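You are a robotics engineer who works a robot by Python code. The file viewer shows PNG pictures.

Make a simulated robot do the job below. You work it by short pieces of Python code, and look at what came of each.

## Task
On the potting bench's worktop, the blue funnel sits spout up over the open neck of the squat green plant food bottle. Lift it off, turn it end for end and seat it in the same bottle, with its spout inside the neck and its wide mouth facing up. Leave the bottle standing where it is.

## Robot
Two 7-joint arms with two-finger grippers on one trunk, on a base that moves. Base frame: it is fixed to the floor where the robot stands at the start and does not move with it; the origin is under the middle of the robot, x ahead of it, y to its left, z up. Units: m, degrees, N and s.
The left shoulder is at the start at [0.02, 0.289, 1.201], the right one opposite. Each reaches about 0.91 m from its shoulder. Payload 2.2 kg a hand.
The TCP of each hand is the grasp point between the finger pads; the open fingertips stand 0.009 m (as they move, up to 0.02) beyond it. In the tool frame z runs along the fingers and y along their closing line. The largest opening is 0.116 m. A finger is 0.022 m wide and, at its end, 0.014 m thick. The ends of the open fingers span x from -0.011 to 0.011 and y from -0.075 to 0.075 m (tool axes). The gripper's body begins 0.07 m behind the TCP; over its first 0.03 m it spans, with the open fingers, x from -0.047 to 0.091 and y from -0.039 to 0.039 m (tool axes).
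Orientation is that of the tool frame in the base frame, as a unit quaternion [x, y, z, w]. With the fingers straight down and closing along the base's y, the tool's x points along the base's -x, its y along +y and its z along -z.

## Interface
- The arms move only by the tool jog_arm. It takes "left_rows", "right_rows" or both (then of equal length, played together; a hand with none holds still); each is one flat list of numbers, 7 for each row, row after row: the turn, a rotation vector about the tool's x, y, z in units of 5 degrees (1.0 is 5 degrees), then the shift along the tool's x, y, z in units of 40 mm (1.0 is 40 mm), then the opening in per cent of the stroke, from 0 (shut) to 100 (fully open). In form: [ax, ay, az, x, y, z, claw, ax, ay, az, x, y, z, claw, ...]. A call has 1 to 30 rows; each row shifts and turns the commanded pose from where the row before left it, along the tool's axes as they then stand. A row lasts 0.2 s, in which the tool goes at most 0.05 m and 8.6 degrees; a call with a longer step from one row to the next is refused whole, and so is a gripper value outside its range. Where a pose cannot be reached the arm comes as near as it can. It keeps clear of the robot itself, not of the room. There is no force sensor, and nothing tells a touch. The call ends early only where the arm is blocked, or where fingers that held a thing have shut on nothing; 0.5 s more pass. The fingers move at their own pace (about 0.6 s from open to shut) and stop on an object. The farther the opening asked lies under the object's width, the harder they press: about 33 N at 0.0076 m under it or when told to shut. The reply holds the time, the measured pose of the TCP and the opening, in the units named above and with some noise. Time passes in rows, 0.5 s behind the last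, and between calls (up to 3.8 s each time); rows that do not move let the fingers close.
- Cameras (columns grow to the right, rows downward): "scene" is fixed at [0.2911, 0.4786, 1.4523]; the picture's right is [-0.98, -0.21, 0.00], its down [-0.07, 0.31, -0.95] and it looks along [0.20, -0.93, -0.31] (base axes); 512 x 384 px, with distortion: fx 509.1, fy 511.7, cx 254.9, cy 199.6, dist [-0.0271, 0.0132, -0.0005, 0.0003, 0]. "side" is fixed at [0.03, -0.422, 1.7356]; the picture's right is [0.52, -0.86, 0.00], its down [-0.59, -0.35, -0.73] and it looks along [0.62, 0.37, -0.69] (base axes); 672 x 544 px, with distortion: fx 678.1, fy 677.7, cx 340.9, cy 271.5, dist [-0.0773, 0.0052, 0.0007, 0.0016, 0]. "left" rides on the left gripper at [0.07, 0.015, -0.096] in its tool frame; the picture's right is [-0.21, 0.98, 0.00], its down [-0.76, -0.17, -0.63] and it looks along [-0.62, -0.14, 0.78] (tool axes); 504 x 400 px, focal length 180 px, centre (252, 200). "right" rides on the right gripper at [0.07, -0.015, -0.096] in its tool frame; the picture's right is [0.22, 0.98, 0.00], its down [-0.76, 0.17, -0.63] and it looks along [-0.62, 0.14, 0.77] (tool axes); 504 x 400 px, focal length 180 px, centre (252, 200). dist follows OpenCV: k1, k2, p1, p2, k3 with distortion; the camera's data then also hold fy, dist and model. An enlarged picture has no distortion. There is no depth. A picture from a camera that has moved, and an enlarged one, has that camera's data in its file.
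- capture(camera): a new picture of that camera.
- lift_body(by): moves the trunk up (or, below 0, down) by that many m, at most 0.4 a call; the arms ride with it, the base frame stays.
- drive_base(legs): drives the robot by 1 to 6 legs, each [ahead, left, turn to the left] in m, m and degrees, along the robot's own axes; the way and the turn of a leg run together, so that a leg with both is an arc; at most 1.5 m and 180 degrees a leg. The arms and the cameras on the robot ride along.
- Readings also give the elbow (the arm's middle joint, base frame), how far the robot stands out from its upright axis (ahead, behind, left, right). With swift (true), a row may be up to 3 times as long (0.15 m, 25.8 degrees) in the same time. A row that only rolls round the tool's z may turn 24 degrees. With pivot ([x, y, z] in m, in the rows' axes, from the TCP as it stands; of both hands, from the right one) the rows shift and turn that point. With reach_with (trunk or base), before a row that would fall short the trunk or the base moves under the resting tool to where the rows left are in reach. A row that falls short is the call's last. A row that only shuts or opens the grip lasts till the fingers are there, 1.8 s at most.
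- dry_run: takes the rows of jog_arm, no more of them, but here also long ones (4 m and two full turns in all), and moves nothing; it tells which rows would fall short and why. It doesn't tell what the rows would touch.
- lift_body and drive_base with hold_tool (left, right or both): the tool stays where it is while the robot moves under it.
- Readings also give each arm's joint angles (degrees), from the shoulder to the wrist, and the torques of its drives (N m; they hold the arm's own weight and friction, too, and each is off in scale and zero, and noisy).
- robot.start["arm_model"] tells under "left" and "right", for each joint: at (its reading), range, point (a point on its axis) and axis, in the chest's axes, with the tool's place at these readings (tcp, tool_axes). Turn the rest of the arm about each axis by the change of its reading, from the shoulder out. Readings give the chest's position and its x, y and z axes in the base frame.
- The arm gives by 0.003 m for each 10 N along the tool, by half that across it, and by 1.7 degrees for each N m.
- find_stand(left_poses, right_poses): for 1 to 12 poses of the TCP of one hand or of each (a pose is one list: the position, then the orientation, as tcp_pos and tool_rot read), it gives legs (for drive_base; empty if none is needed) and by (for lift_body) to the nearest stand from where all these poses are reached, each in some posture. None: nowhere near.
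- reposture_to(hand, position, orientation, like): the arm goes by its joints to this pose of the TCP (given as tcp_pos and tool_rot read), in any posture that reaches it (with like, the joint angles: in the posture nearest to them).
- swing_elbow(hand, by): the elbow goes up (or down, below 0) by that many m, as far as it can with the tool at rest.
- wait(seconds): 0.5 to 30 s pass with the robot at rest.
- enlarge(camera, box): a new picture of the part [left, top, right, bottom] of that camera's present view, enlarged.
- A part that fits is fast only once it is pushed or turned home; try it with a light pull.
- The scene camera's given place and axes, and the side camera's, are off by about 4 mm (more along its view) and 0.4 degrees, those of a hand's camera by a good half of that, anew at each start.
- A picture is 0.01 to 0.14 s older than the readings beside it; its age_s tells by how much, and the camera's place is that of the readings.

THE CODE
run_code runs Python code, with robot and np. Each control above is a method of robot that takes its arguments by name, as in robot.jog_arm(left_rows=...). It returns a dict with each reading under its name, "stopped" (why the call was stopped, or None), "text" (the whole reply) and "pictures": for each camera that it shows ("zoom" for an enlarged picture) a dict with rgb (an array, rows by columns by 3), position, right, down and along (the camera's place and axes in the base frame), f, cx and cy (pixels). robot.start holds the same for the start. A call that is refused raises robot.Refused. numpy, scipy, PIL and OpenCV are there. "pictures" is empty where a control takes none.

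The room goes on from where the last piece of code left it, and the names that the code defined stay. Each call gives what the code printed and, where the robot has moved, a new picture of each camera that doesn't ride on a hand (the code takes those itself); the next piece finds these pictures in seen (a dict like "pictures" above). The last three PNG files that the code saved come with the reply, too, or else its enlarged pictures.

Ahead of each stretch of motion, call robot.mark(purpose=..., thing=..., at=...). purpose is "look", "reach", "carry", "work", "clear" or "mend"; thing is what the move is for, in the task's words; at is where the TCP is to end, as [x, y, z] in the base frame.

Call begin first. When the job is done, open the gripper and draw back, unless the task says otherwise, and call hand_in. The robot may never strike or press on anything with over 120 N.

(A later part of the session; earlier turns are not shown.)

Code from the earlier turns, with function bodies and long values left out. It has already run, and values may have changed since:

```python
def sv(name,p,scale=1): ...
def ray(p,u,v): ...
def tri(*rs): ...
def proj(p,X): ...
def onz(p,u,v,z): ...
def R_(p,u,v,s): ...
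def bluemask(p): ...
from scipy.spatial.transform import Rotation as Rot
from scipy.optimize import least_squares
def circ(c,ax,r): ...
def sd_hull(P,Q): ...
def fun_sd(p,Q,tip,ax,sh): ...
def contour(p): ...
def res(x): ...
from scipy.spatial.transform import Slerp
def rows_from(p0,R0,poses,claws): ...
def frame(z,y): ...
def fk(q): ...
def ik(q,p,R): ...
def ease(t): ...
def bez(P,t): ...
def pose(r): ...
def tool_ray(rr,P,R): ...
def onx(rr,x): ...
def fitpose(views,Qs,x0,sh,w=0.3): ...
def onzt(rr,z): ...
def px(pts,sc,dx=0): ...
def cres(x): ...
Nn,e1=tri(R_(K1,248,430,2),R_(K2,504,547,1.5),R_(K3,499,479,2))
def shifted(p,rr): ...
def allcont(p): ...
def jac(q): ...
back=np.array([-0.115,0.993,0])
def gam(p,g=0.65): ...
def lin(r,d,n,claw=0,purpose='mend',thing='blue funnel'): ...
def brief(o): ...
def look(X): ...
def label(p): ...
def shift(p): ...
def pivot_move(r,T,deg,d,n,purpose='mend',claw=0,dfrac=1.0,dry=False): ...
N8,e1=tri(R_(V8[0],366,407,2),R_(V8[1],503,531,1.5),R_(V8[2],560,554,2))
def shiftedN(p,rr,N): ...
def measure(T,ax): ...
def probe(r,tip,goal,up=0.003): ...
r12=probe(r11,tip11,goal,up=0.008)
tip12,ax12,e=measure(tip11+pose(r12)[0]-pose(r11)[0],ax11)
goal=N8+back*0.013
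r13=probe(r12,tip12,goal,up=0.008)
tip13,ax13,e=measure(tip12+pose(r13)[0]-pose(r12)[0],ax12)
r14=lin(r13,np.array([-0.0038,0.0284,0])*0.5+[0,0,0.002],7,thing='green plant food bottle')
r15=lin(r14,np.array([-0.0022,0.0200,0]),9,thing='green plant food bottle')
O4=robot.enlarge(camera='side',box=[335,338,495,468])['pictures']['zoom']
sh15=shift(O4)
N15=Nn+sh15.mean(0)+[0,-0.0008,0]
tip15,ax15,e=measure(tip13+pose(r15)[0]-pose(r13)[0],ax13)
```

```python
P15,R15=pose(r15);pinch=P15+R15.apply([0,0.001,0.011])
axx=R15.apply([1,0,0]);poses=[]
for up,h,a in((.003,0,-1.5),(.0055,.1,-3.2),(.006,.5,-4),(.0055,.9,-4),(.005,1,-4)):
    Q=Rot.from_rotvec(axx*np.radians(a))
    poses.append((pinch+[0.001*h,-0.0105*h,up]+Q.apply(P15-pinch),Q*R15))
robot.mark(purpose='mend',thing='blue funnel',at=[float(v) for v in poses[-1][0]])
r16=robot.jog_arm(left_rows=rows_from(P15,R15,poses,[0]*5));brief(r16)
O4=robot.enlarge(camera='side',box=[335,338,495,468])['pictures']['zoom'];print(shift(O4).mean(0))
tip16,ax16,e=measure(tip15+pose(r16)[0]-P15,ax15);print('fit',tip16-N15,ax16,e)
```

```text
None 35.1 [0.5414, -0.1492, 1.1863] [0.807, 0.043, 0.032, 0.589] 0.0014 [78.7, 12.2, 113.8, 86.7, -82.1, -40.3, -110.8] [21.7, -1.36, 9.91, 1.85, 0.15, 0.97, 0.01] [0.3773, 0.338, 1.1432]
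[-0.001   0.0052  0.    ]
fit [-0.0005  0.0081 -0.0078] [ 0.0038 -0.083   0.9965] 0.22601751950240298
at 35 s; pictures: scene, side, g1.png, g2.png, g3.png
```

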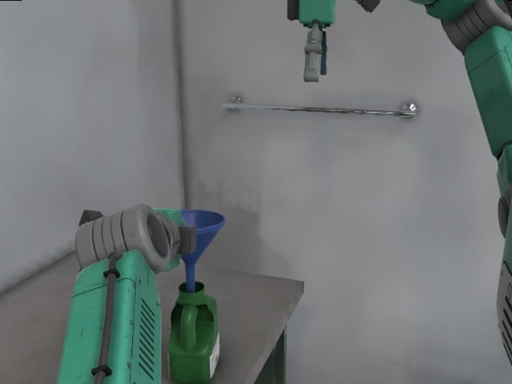

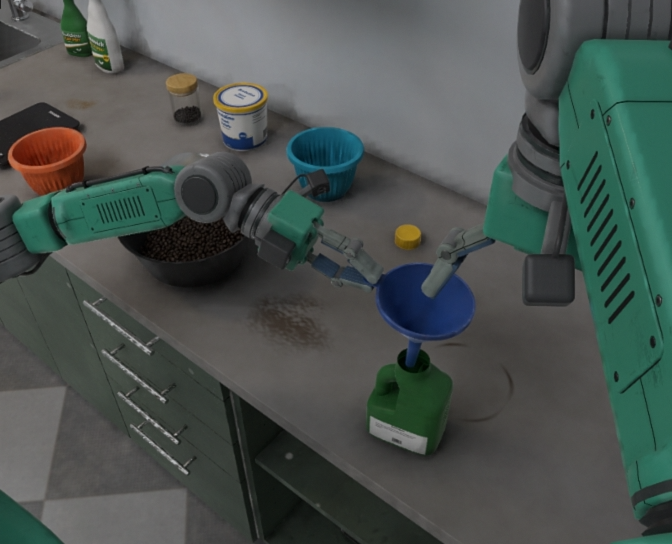

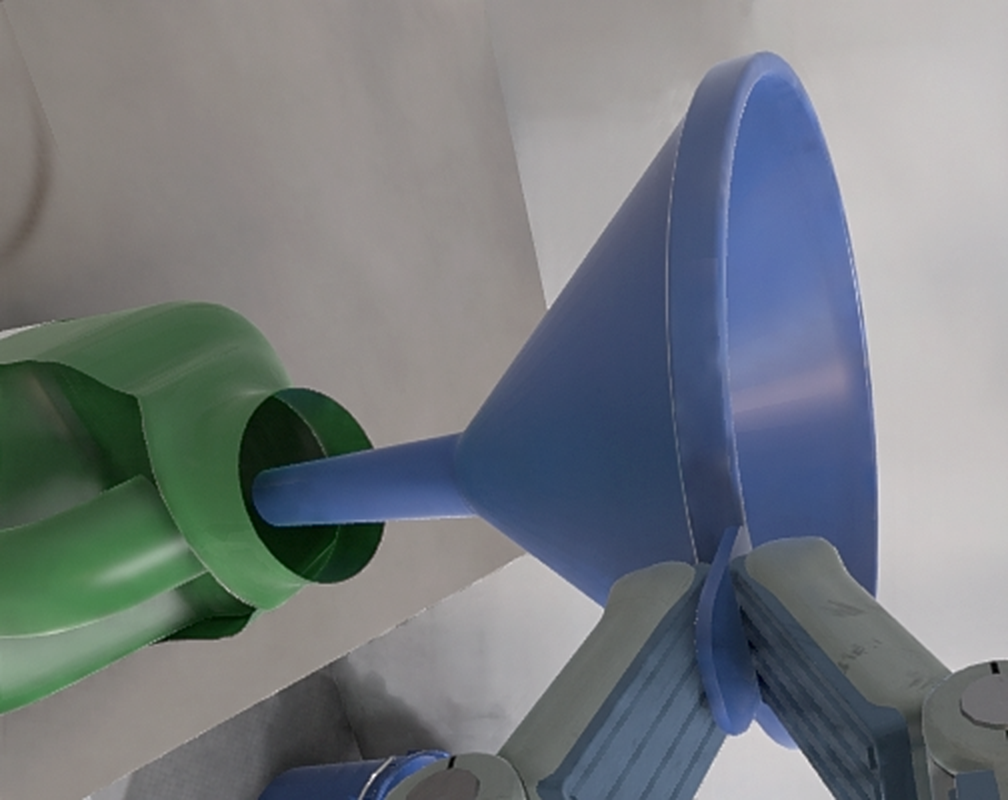

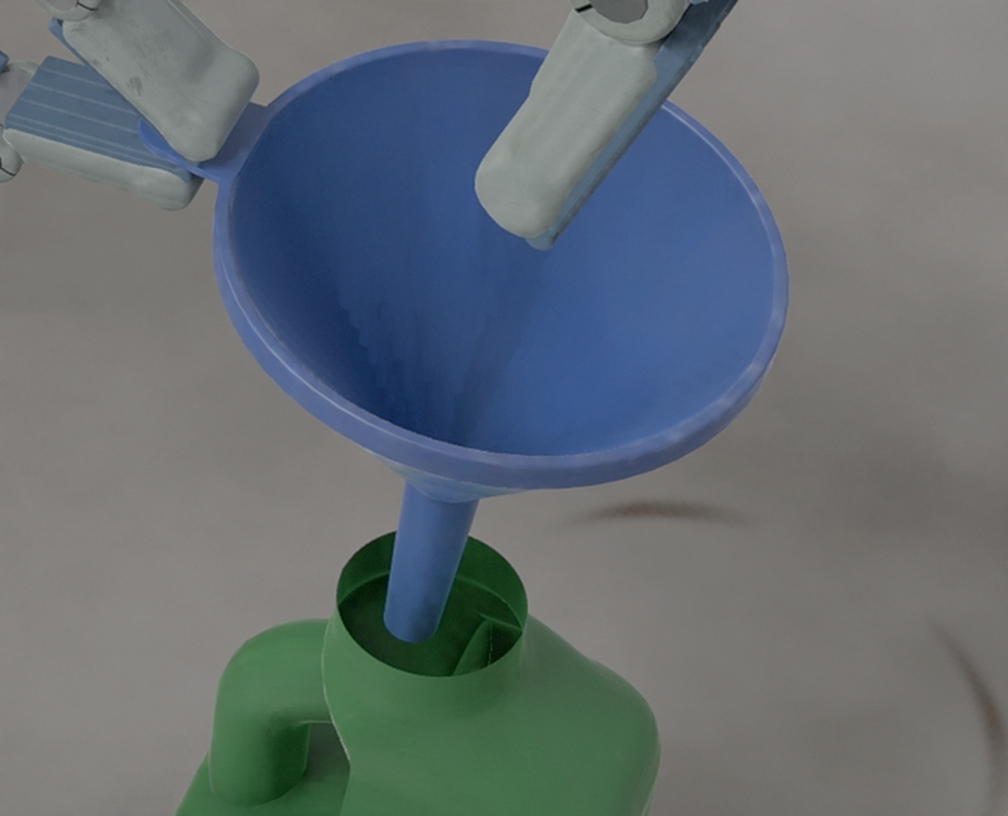

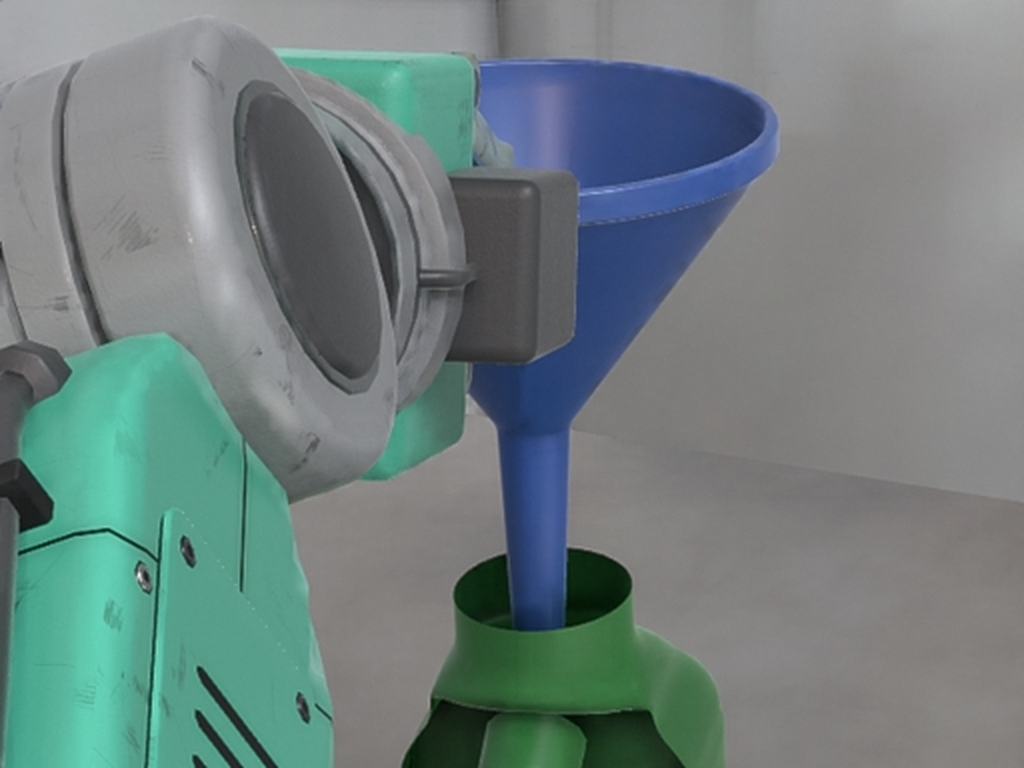

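```python
P16,R16=pose(r16);pinch=P16+R16.apply([0,0.001,0.011])
pit=np.degrees(np.arcsin(-R16.apply([0,0,1])[2]));print(pit)
r17=pivot_move(r16,pinch,-pit,[-0.0008,0.0065,-0.0045],8)
O4=robot.enlarge(camera='side',box=[335,338,495,468])['pictures']['zoom'];sh=shift(O4).mean(0);print(sh)
N17=Nn+sh+[0,-0.0008,0]
tip17,ax17,e=measure(N17+[0,0,-0.008],np.array([0,0,1.]));print('fit',tip17-N17,ax17,e)
```

```text
17.748240821177156
every row is in reach [ 0.5406 -0.1425  1.1784] [ 0.1073 -0.9942 -0.    ]
None 37.2 [0.5393, -0.1412, 1.1786] [0.705, 0.038, 0.039, 0.707] 0.0012 [64.5, 12.0, 122.0, 89.7, -76.0, -29.8, -127.6] [21.59, -2.58, 9.91, 4.13, 0.38, 1.25, 0.03] [0.3522, 0.3372, 1.0617]
[-0.001   0.0052  0.    ]
fit [ 0.0009 -0.0104  0.0001] [-0.0114  0.095   0.9954] 0.20500966134535228
at 37 s; pictures: scene, side, g1.png, g2.png, g3.png
```

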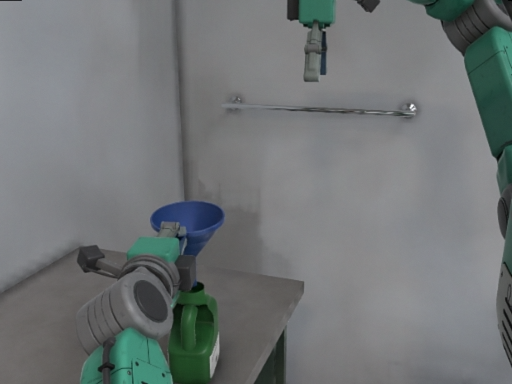

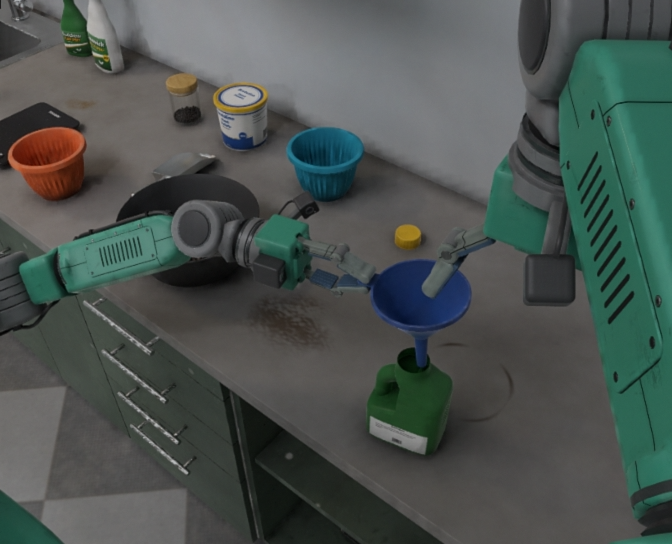

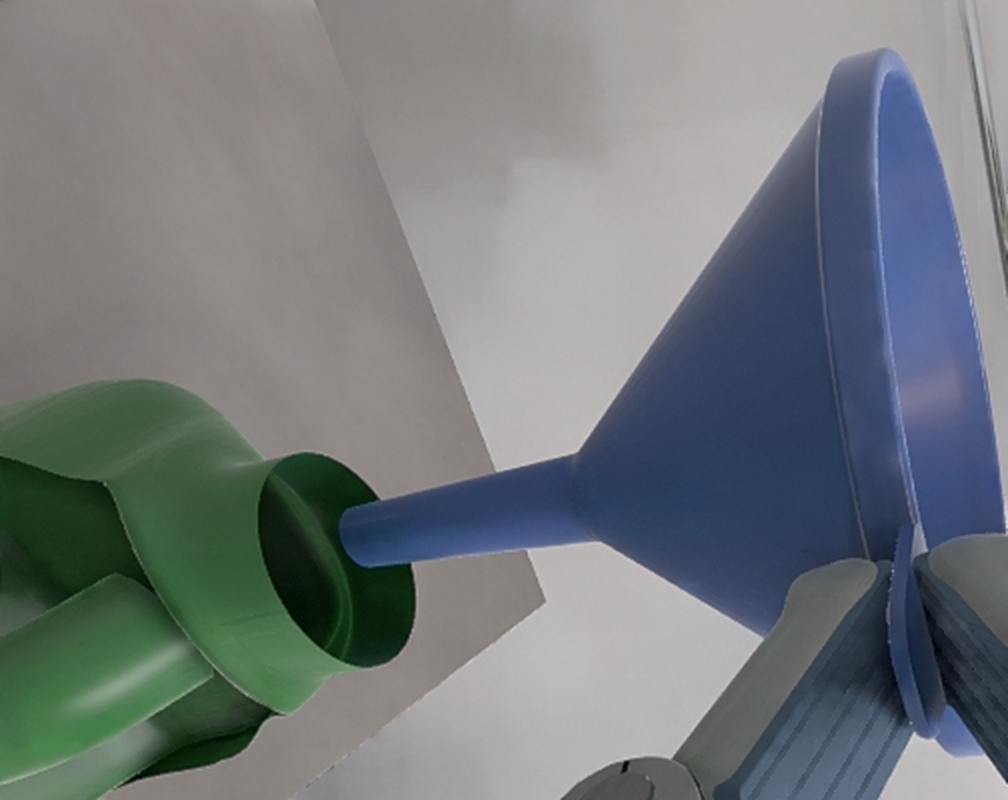

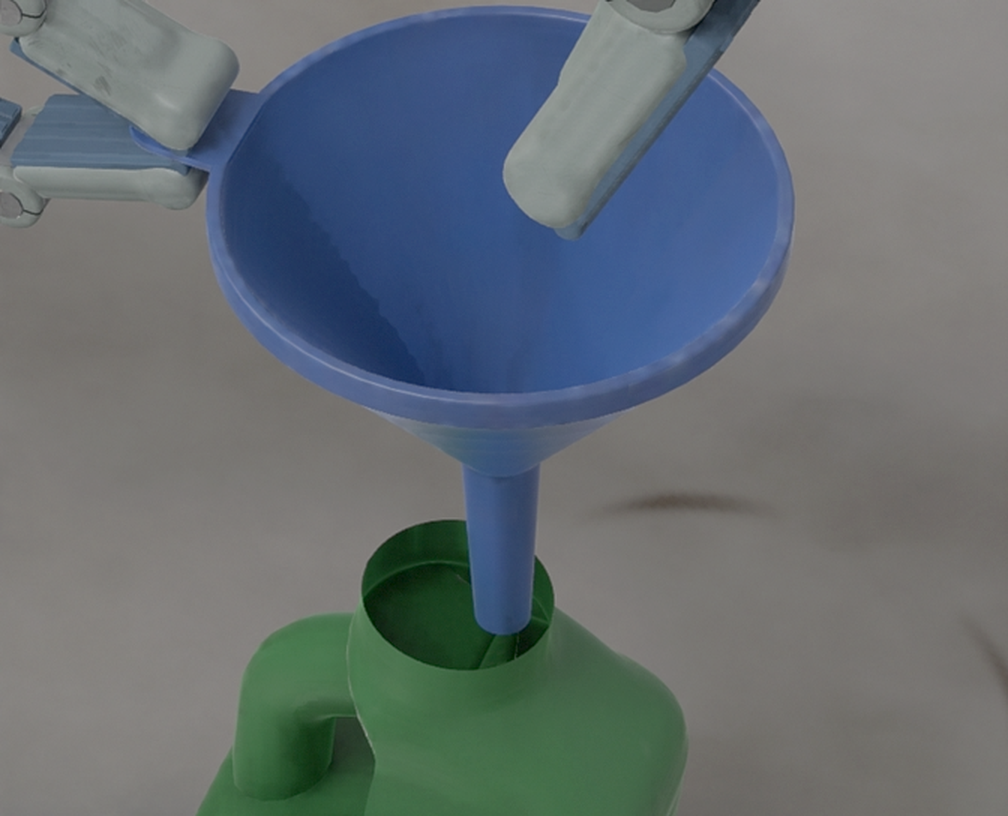

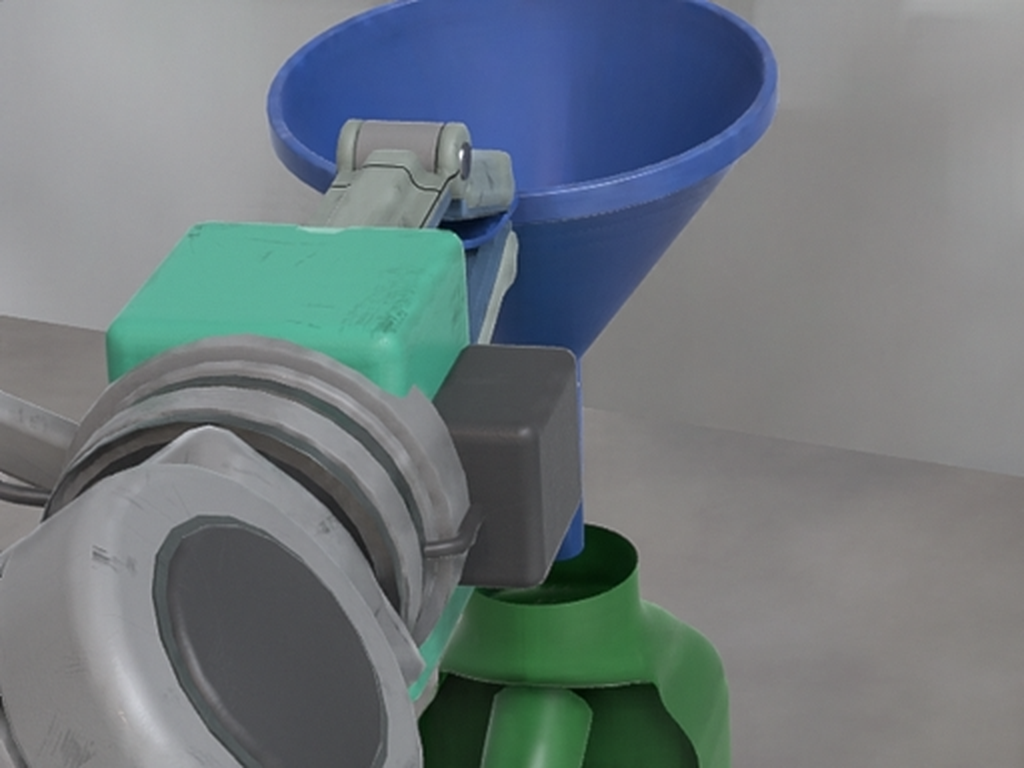

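```python
P17,R17=pose(r17);pinch=P17+R17.apply([0,0.001,0.011])
r18=pivot_move(r17,pinch,5.5,[0.0003,-0.0014,-0.0016],6)
tip18,ax18,e=measure(N17+[0,0,-0.008],np.array([0,0,1.]));print('fit',tip18-N17,ax18,e)
def rpose(r): return np.array(r['right_tcp_pos']),Rot.from_quat(r['right_tool_rot'])
PR,RR=rpose(r18)
for yaw in(0,45,90):
    Rt=Rot.from_euler('z',yaw,degrees=True)*Rot.from_quat([0,1,0,0])
    ps=[(np.r_[N17[:2],z],Rt) for z in(1.25,1.2,1.16,1.135,1.12)]
    print(yaw,Rt.apply([1,0,0]),robot.dry_run(right_rows=rows_from(PR,RR,ps,[0]*5))['text'])
```

```text
every row is in reach [ 0.5396 -0.1426  1.1781] [ 0.1083 -0.9898 -0.093 ]
None 38.5 [0.5402, -0.1432, 1.1778] [0.738, 0.038, 0.038, 0.673] 0.0012 [69.3, 13.2, 118.2, 89.6, -78.6, -31.4, -121.1] [21.21, -1.41, 9.62, 3.18, 0.25, 1.04, 0.08] [0.3623, 0.3419, 1.0879]
fit [ 0.0001 -0.     -0.0085] [-0.0059 -0.0041  1.    ] 0.2734561229599479
0 [-1.  0.  0.] every row is in reach
45 [-0.7071 -0.7071  0.    ] every row is in reach
90 [-0. -1.  0.] every row is in reach
at 39 s; pictures: scene, side, g1.png, g2.png, g3.png
```

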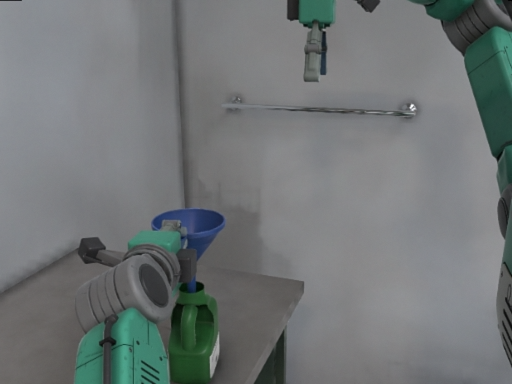

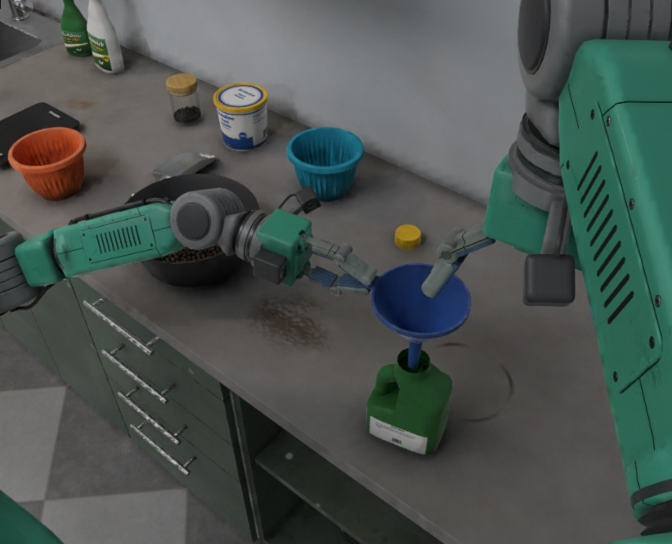

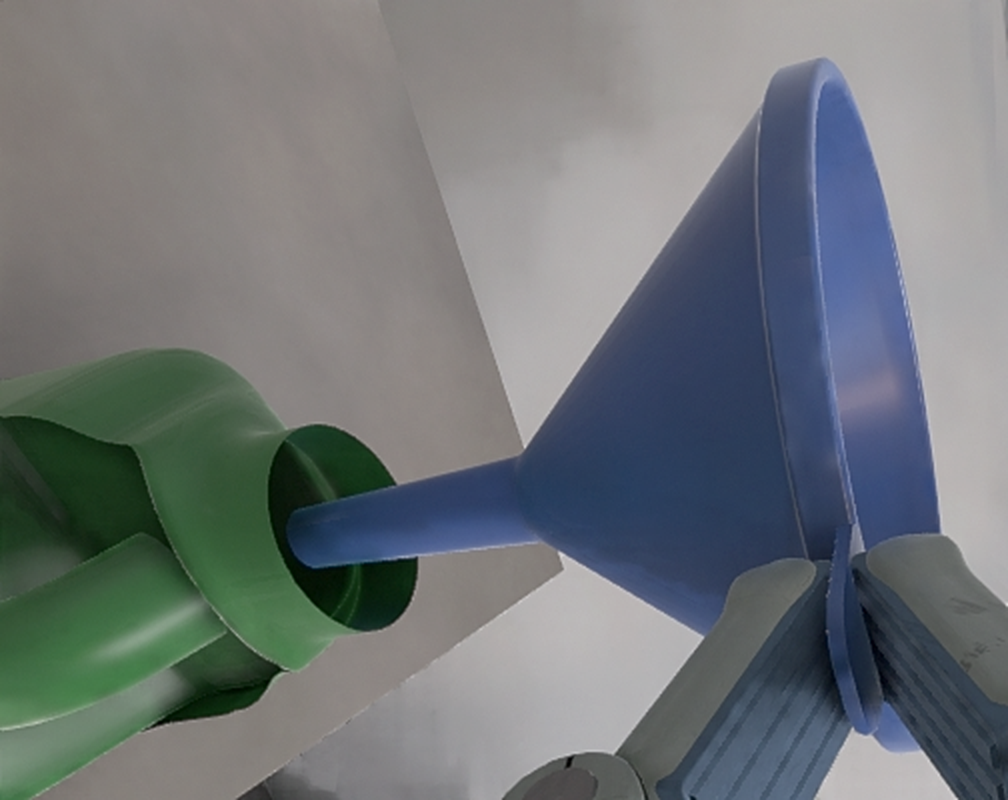

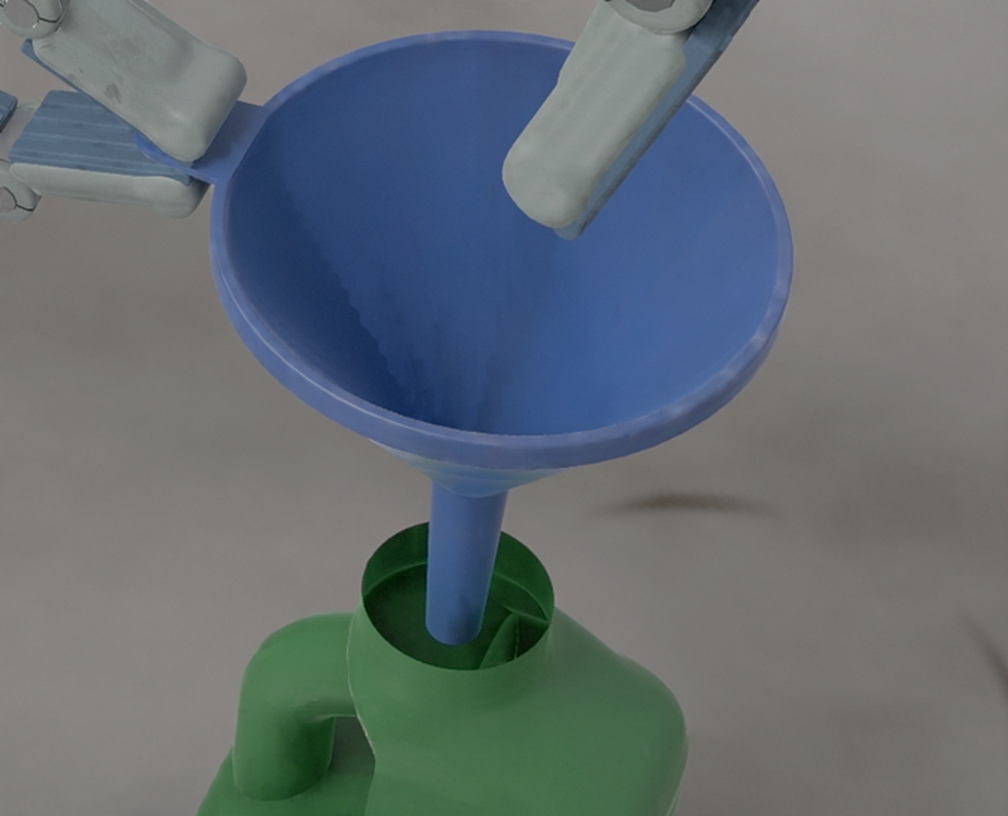

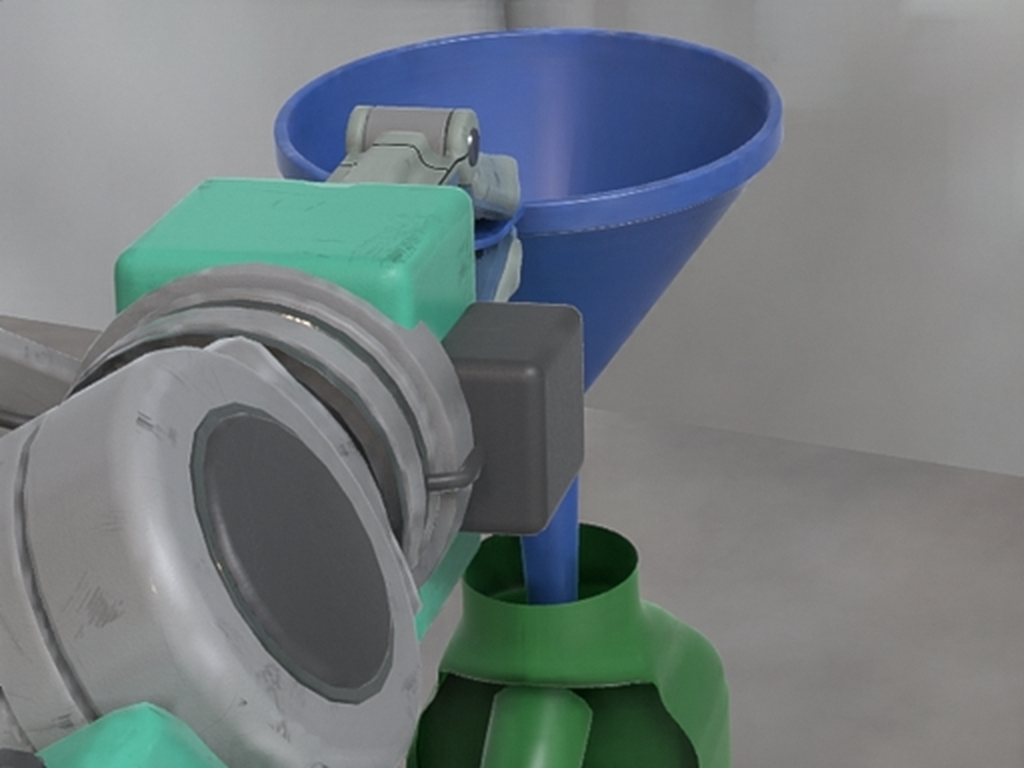

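```python
Rt=Rot.from_quat([0,1,0,0]);AX=tip18+ax18*0.07
tgt=np.r_[AX[:2],1.168];N=16
poses=[(bez([PR,PR+[0.09,0.08,-0.01],tgt+[0,0,0.16],tgt+[0,0,0.08],tgt],ease(i/N)),Slerp([0,1],Rot.concatenate([RR,Rt]))(i/N)) for i in range(1,N+1)]
rows=rows_from(PR,RR,poses,[max(0,100-14*i) for i in range(1,N+1)])
tx=robot.dry_run(right_rows=rows)['text'];print(tx)
if tx.startswith('every'):
    robot.mark(purpose='mend',thing='blue funnel',at=[float(v) for v in tgt])
    r19=robot.jog_arm(right_rows=rows);print(r19['text'],tgt)
    W1=robot.capture(camera='right')['pictures']['right']
    W2=robot.enlarge(camera='left',box=[90,40,370,262])['pictures']['zoom']
    W3=robot.enlarge(camera='scene',box=[100,160,300,310])['pictures']['zoom']
    sv('g1.png',gam(W1,.8),2);sv('g2.png',W2,2);sv('g3.png',W3,2)
```

```text
every row is in reach
time: 42.7
left_tcp_pos: [0.5403, -0.1429, 1.1776]
left_tool_rot: [0.737, 0.039, 0.037, 0.673]
left_width: 0.0012
left_joint angles: [68.8, 12.9, 118.9, 89.8, -79.7, -31.9, -120.6]
left_joint torques: [20.98, -1.9, 9.59, 3.49, 0.25, 1.14, 0.04]
left_elbow: [0.3629, 0.3441, 1.0833]
right_tcp_pos: [0.5455, -0.2159, 1.171]
right_tool_rot: [0.001, 1.0, 0.001, 0.004]
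right_width: 0.0001
right_joint angles: [138.7, 22.0, 42.5, 86.5, -42.8, -74.8, 38.6]
right_joint torques: [21.08, -1.68, 6.94, -5.94, -0.06, 0.02, 0.04]
right_elbow: [0.2662, -0.4042, 1.4429]
right joints allow a turn about the tool's z of: [180.0, -220.0]
trunk travel left (down, up): [-0.344, 0.146]
robot x, y, heading: [-0.0013, -0.0017, -0.1]
stands out: [0.625, 0.274, 0.418, 0.489]
chest position: [0.0051, -0.0018, 1.1985]
chest axes: [[1.0, 0.0, -0.0046], [0.0, 1.0, 0.001], [0.0046, -0.001, 1.0]] [ 0.5465 -0.2193  1.168 ]
at 43 s; pictures: scene, side, g1.png, g2.png, g3.png
```

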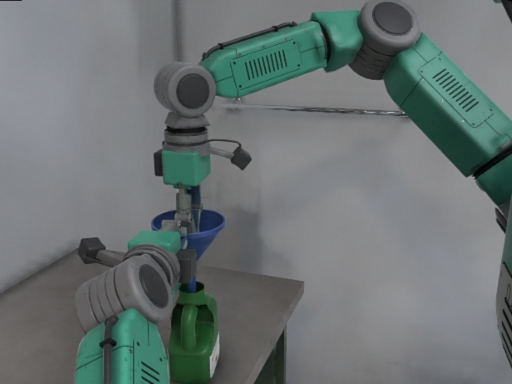

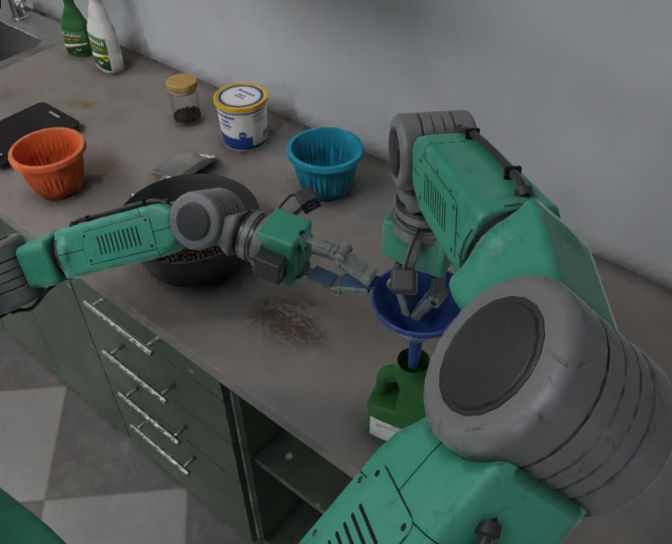

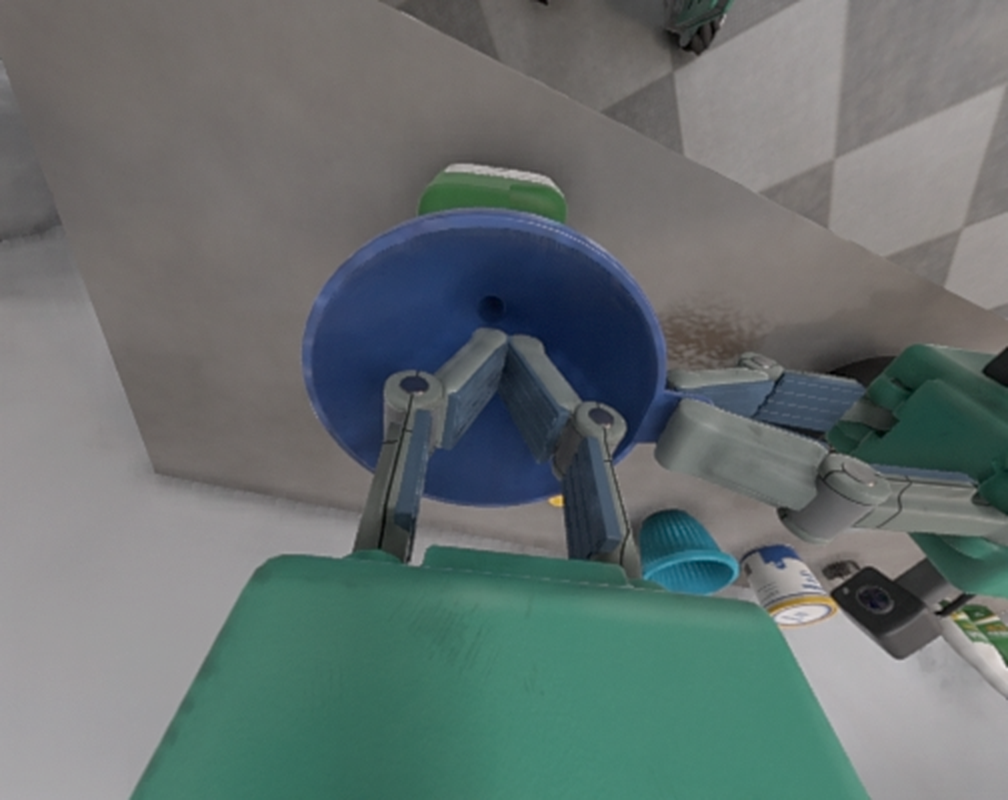

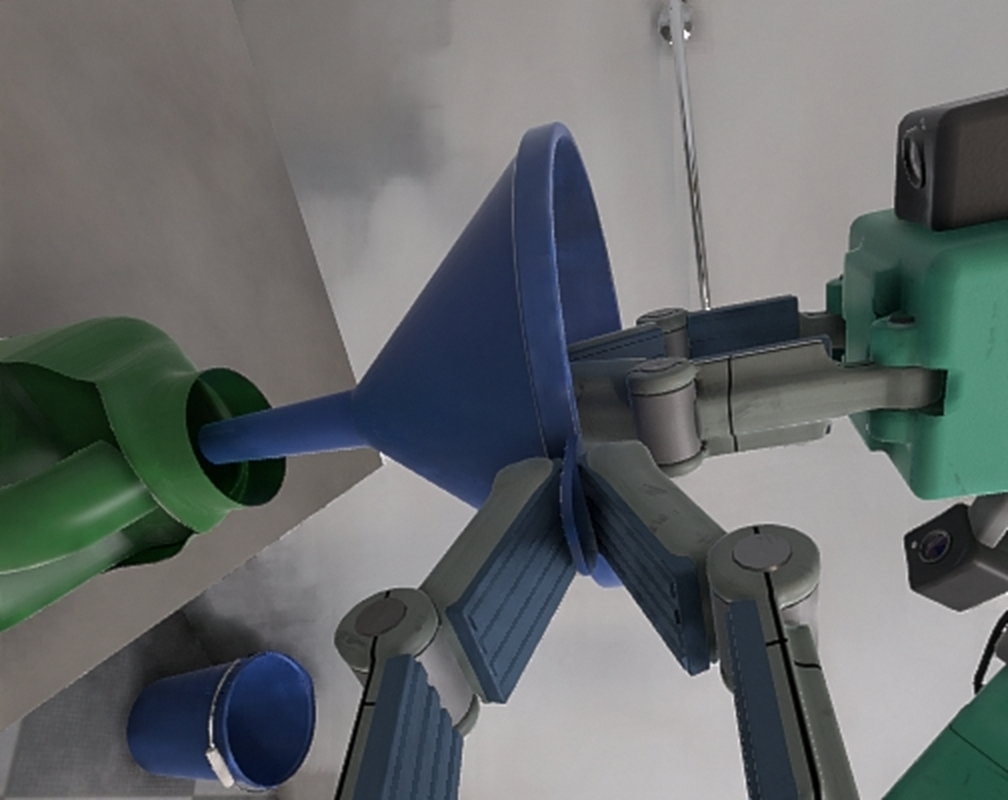

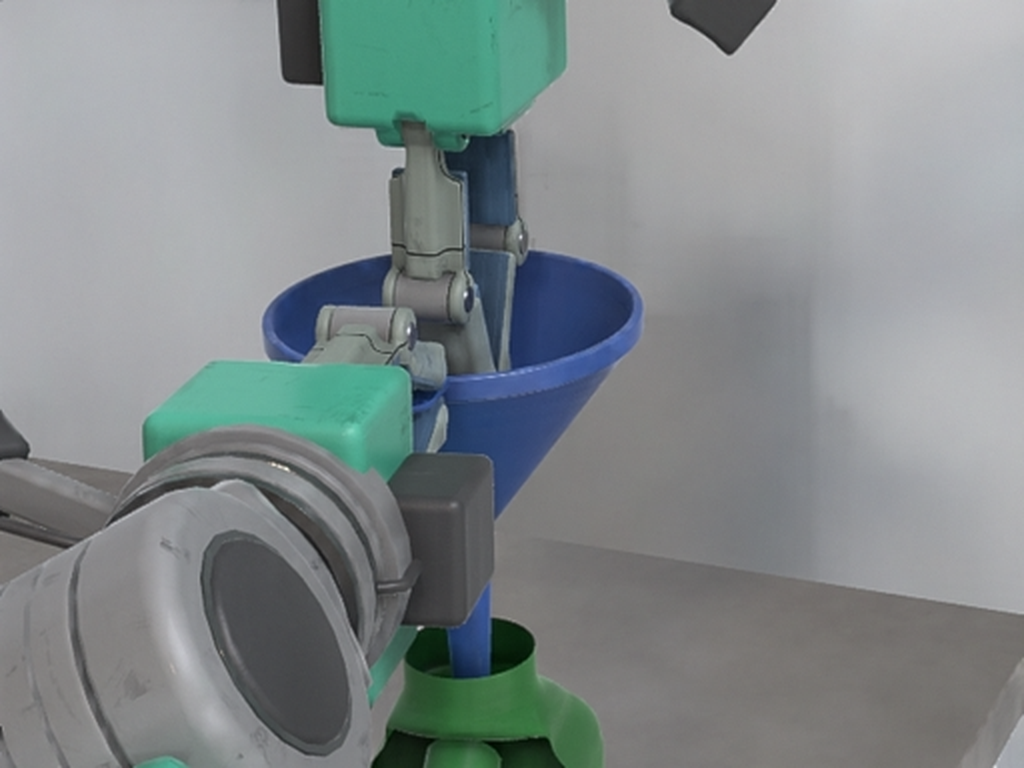

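```python
PR,RR=rpose(r19)
X1=robot.enlarge(camera='right',box=[140,92,350,259])['pictures']['zoom']
X2=robot.enlarge(camera='right',box=[208,135,292,202])['pictures']['zoom']
Q=allcont(X1)
c=np.r_[AX[:2],1.177];Z=np.array([0,0,1.])
def rimsd(c,Q): return sd_hull(proj(X1,np.r_[circ(c,Z,0.0574),circ(c-Z*0.0064,Z,0.0574)]),Q)
for gate in(15,4,2):
    q=Q[abs(rimsd(c,Q))<gate]
    c=least_squares(lambda x:rimsd(x,q)+0.5,c,x_scale=1e-3,loss='cauchy').x
print('rim',c,len(q),'rel TCP',c-PR)
print('throat',onz(W1,491.5/2,307/2,c[2]-0.072)-PR)
for uv in((413,385),(601,415),(508,338)):
    print(onx(tool_ray(R_(W1,*uv,2),PR,RR),0.013 if uv[1]>350 else 0.011))
sv('g1.png',gam(X1,.8),2);sv('g2.png',gam(X2,.7),2)
```

```text
rim [ 0.5517 -0.2213  1.1738] 483 rel TCP [ 0.0062 -0.0054  0.0028]
throat [ 0.0052 -0.0056 -0.0692]
[ 0.013  -0.0267 -0.0227]
[ 0.013   0.0227 -0.0219]
[ 0.011  -0.0019  0.0136]
at 43 s; pictures: g1.png, g2.png
```

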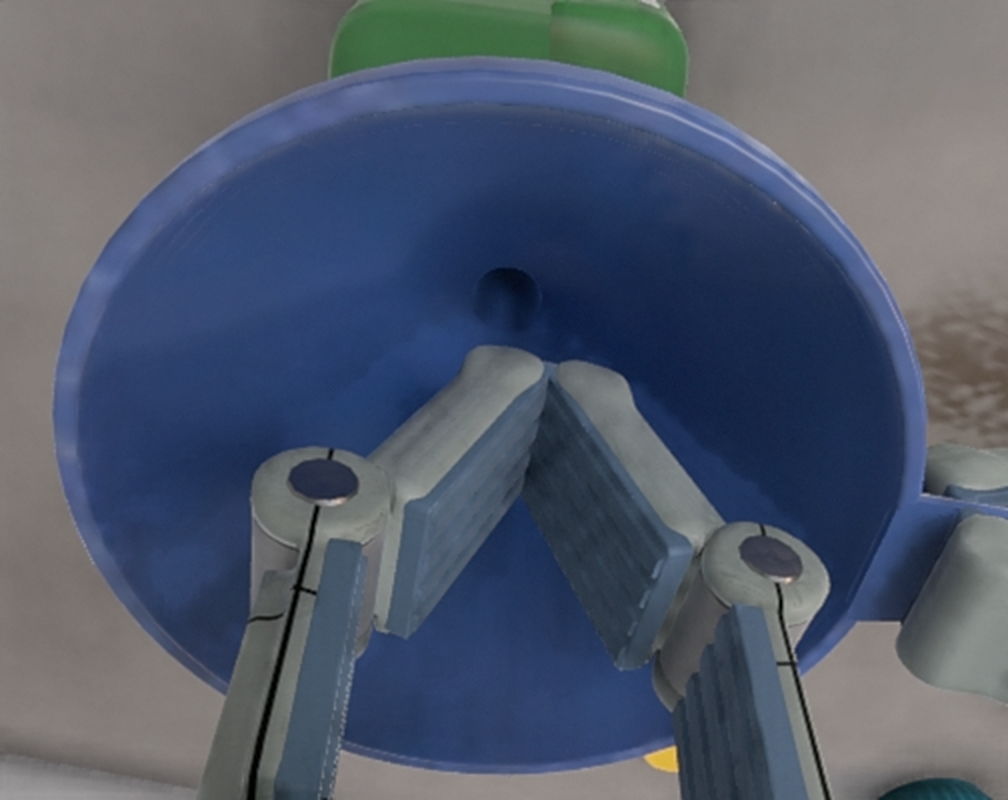

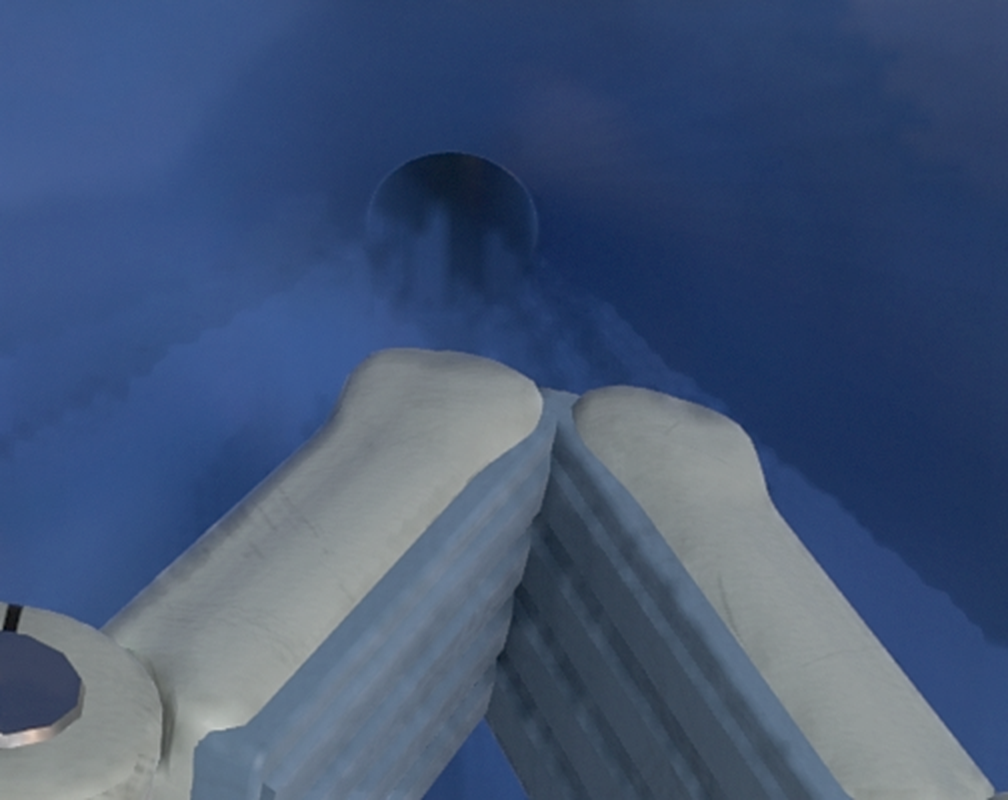

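```python
def rbrief(o): print(o['stopped'],o['time'],'R',o['right_tcp_pos'],o['right_tool_rot'],o['right_joint torques'],'| L',o['left_tcp_pos'],o['left_width'],o['left_joint torques'])
def rlin(r,d,n,claw=0,purpose='work',thing='blue funnel'):
    P,R=rpose(r);d=np.array(d,float)
    robot.mark(purpose=purpose,thing=thing,at=[float(v) for v in P+d])
    o=robot.jog_arm(right_rows=rows_from(P,R,[(P+d*ease(i/n),R) for i in range(1,n+1)],[claw]*n));rbrief(o);return o
Y0=robot.enlarge(camera='left',box=[110,70,290,213])['pictures']['zoom']
r20=rlin(r19,[0.0038,-0.0034,-0.029],6)
t0=r19['right_joint torques'][0];r=r20
for k in range(7):
    F=(t0-r['right_joint torques'][0])/0.52;print('F',round(F,1))
    if F>5 or r['stopped']: break
    r=rlin(r,[0,0,-0.003],2)
r21=r
Y1=robot.enlarge(camera='left',box=[110,70,290,213])['pictures']['zoom']
X1=robot.enlarge(camera='right',box=[100,70,390,300])['pictures']['zoom']
W3=robot.enlarge(camera='scene',box=[100,160,300,310])['pictures']['zoom']
sv('g1.png',np.concatenate([Y0['rgb'],Y1['rgb']],1),1.5);sv('g2.png',gam(X1,.8),2);sv('g3.png',W3,2)
```

```text
None 44.2 R [0.5487, -0.2205, 1.1413] [0.001, 1.0, 0.001, 0.003] [20.94, -1.69, 6.39, -6.4, -0.06, -0.04, 0.08] | L [0.5403, -0.143, 1.1777] 0.0012 [21.18, -1.64, 9.63, 3.41, 0.27, 1.04, 0.01]
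F 0.3
None 44.9 R [0.5479, -0.221, 1.1367] [0.001, 1.0, 0.001, 0.003] [21.98, -1.24, 6.47, -5.98, -0.14, 0.05, 0.03] | L [0.5404, -0.143, 1.1777] 0.0012 [21.03, -1.96, 9.49, 3.52, 0.16, 1.13, 0.01]
F -1.7
None 45.6 R [0.548, -0.2198, 1.136] [0.001, 1.0, 0.001, 0.004] [20.41, -1.82, 6.17, -4.74, 0.15, 0.03, 0.02] | L [0.54, -0.1429, 1.1777] 0.0012 [20.87, -1.89, 9.75, 3.47, 0.16, 1.23, 0.02]
F 1.3
None 46.3 R [0.5485, -0.2211, 1.1345] [0.0, 1.0, 0.002, 0.004] [18.11, -1.9, 4.97, -3.89, 0.02, 0.04, 0.03] | L [0.5401, -0.1427, 1.1776] 0.0012 [21.97, -1.91, 9.6, 4.0, 0.24, 1.28, 0.02]
F 5.7
at 46 s; pictures: scene, side, g1.png, g2.png, g3.png
```

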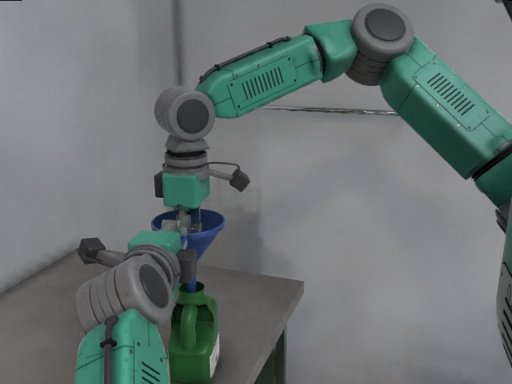

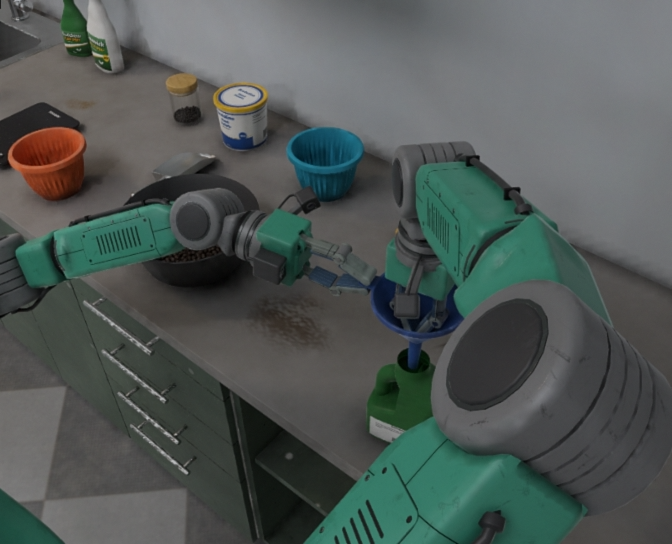

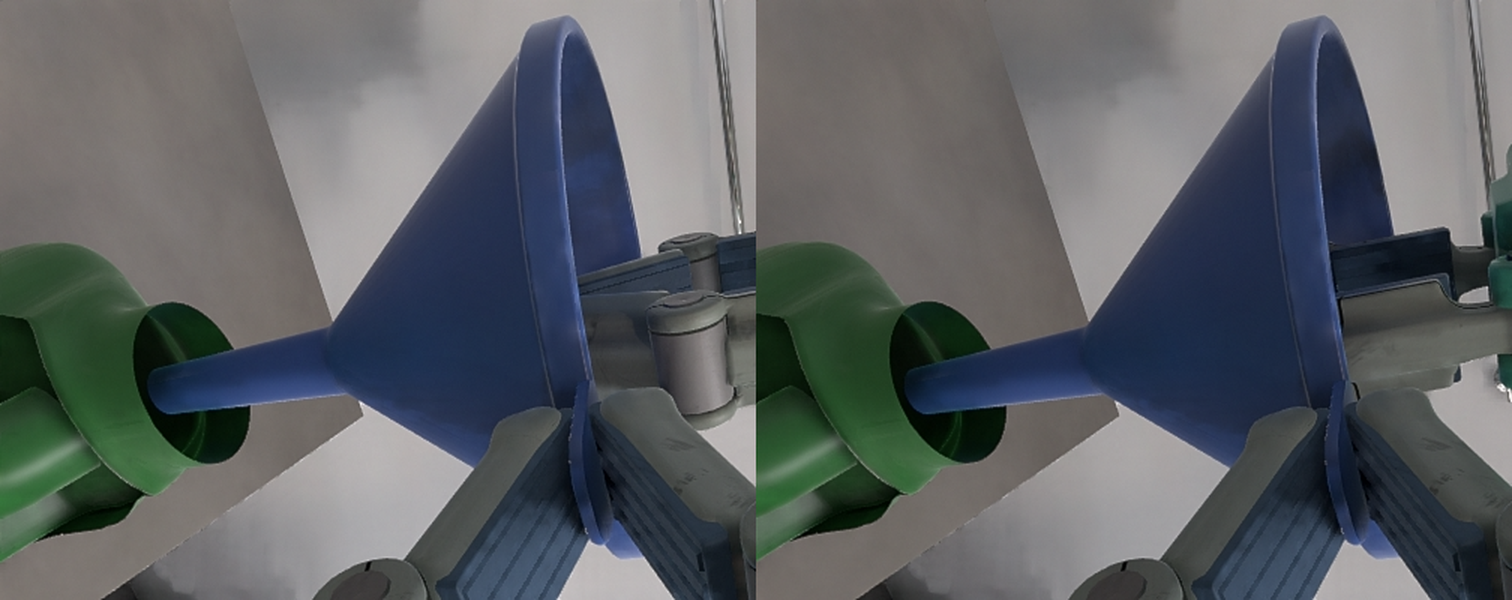

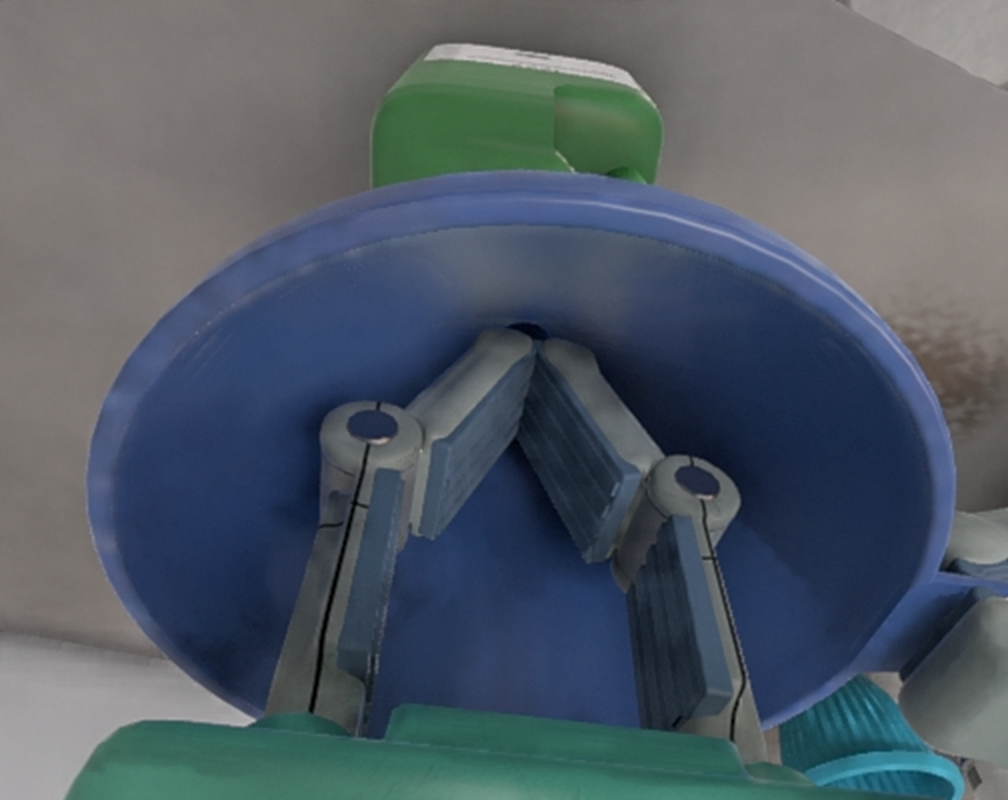

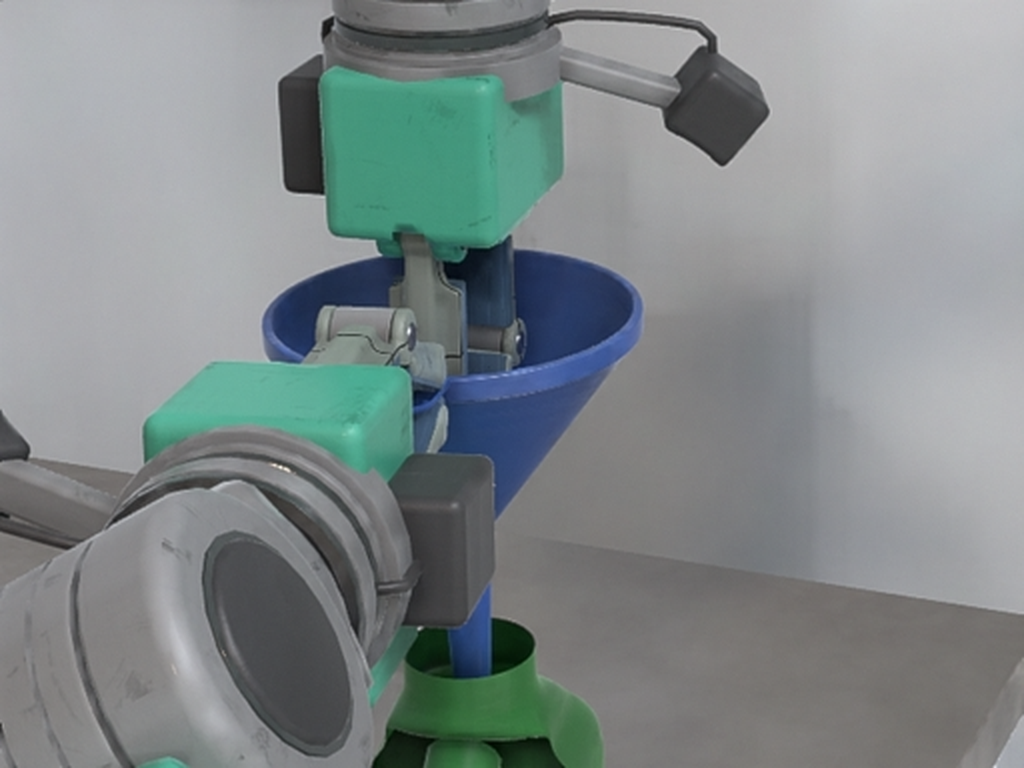

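```python
r=r21;steps=0
for k in range(4):
    F=(t0-r['right_joint torques'][0])/0.52;print('F',round(F,1))
    if F>21 or r['stopped']: break
    r=rlin(r,[0,0,-0.003],2);steps+=1
r22=r;print('F',(t0-r['right_joint torques'][0])/0.52,steps)
Y2=robot.enlarge(camera='left',box=[110,70,290,213])['pictures']['zoom']
W3=robot.enlarge(camera='scene',box=[100,160,300,310])['pictures']['zoom']
sv('g1.png',np.concatenate([Y1['rgb'],Y2['rgb']],1),1.5);sv('g3.png',W3,2)
```

```text
F 5.7
None 46.8 R [0.5484, -0.2212, 1.1342] [0.0, 1.0, 0.002, 0.005] [15.32, -1.8, 4.12, -3.28, -0.09, 0.35, -0.04] | L [0.54, -0.1427, 1.1776] 0.0012 [21.9, -3.15, 9.98, 4.07, 0.42, 1.26, 0.04]
F 11.1
None 47.4 R [0.5486, -0.2205, 1.1355] [0.0, 1.0, 0.002, 0.005] [11.73, -3.99, 3.83, -2.63, 0.14, 1.08, 0.09] | L [0.5399, -0.1427, 1.1776] 0.0012 [22.44, -3.47, 10.27, 5.41, 0.7, 1.21, 0.02]
F 18.0
None 48.0 R [0.5485, -0.2204, 1.1353] [0.0, 1.0, 0.002, 0.006] [8.99, -3.44, 1.84, -1.81, -0.06, 0.86, -0.01] | L [0.5395, -0.1418, 1.1787] 0.0012 [22.6, -4.45, 10.88, 5.59, 0.81, 1.22, -0.06]
F 23.2
F 23.249999999999996 3
at 48 s; pictures: scene, side, g1.png, g3.png
```

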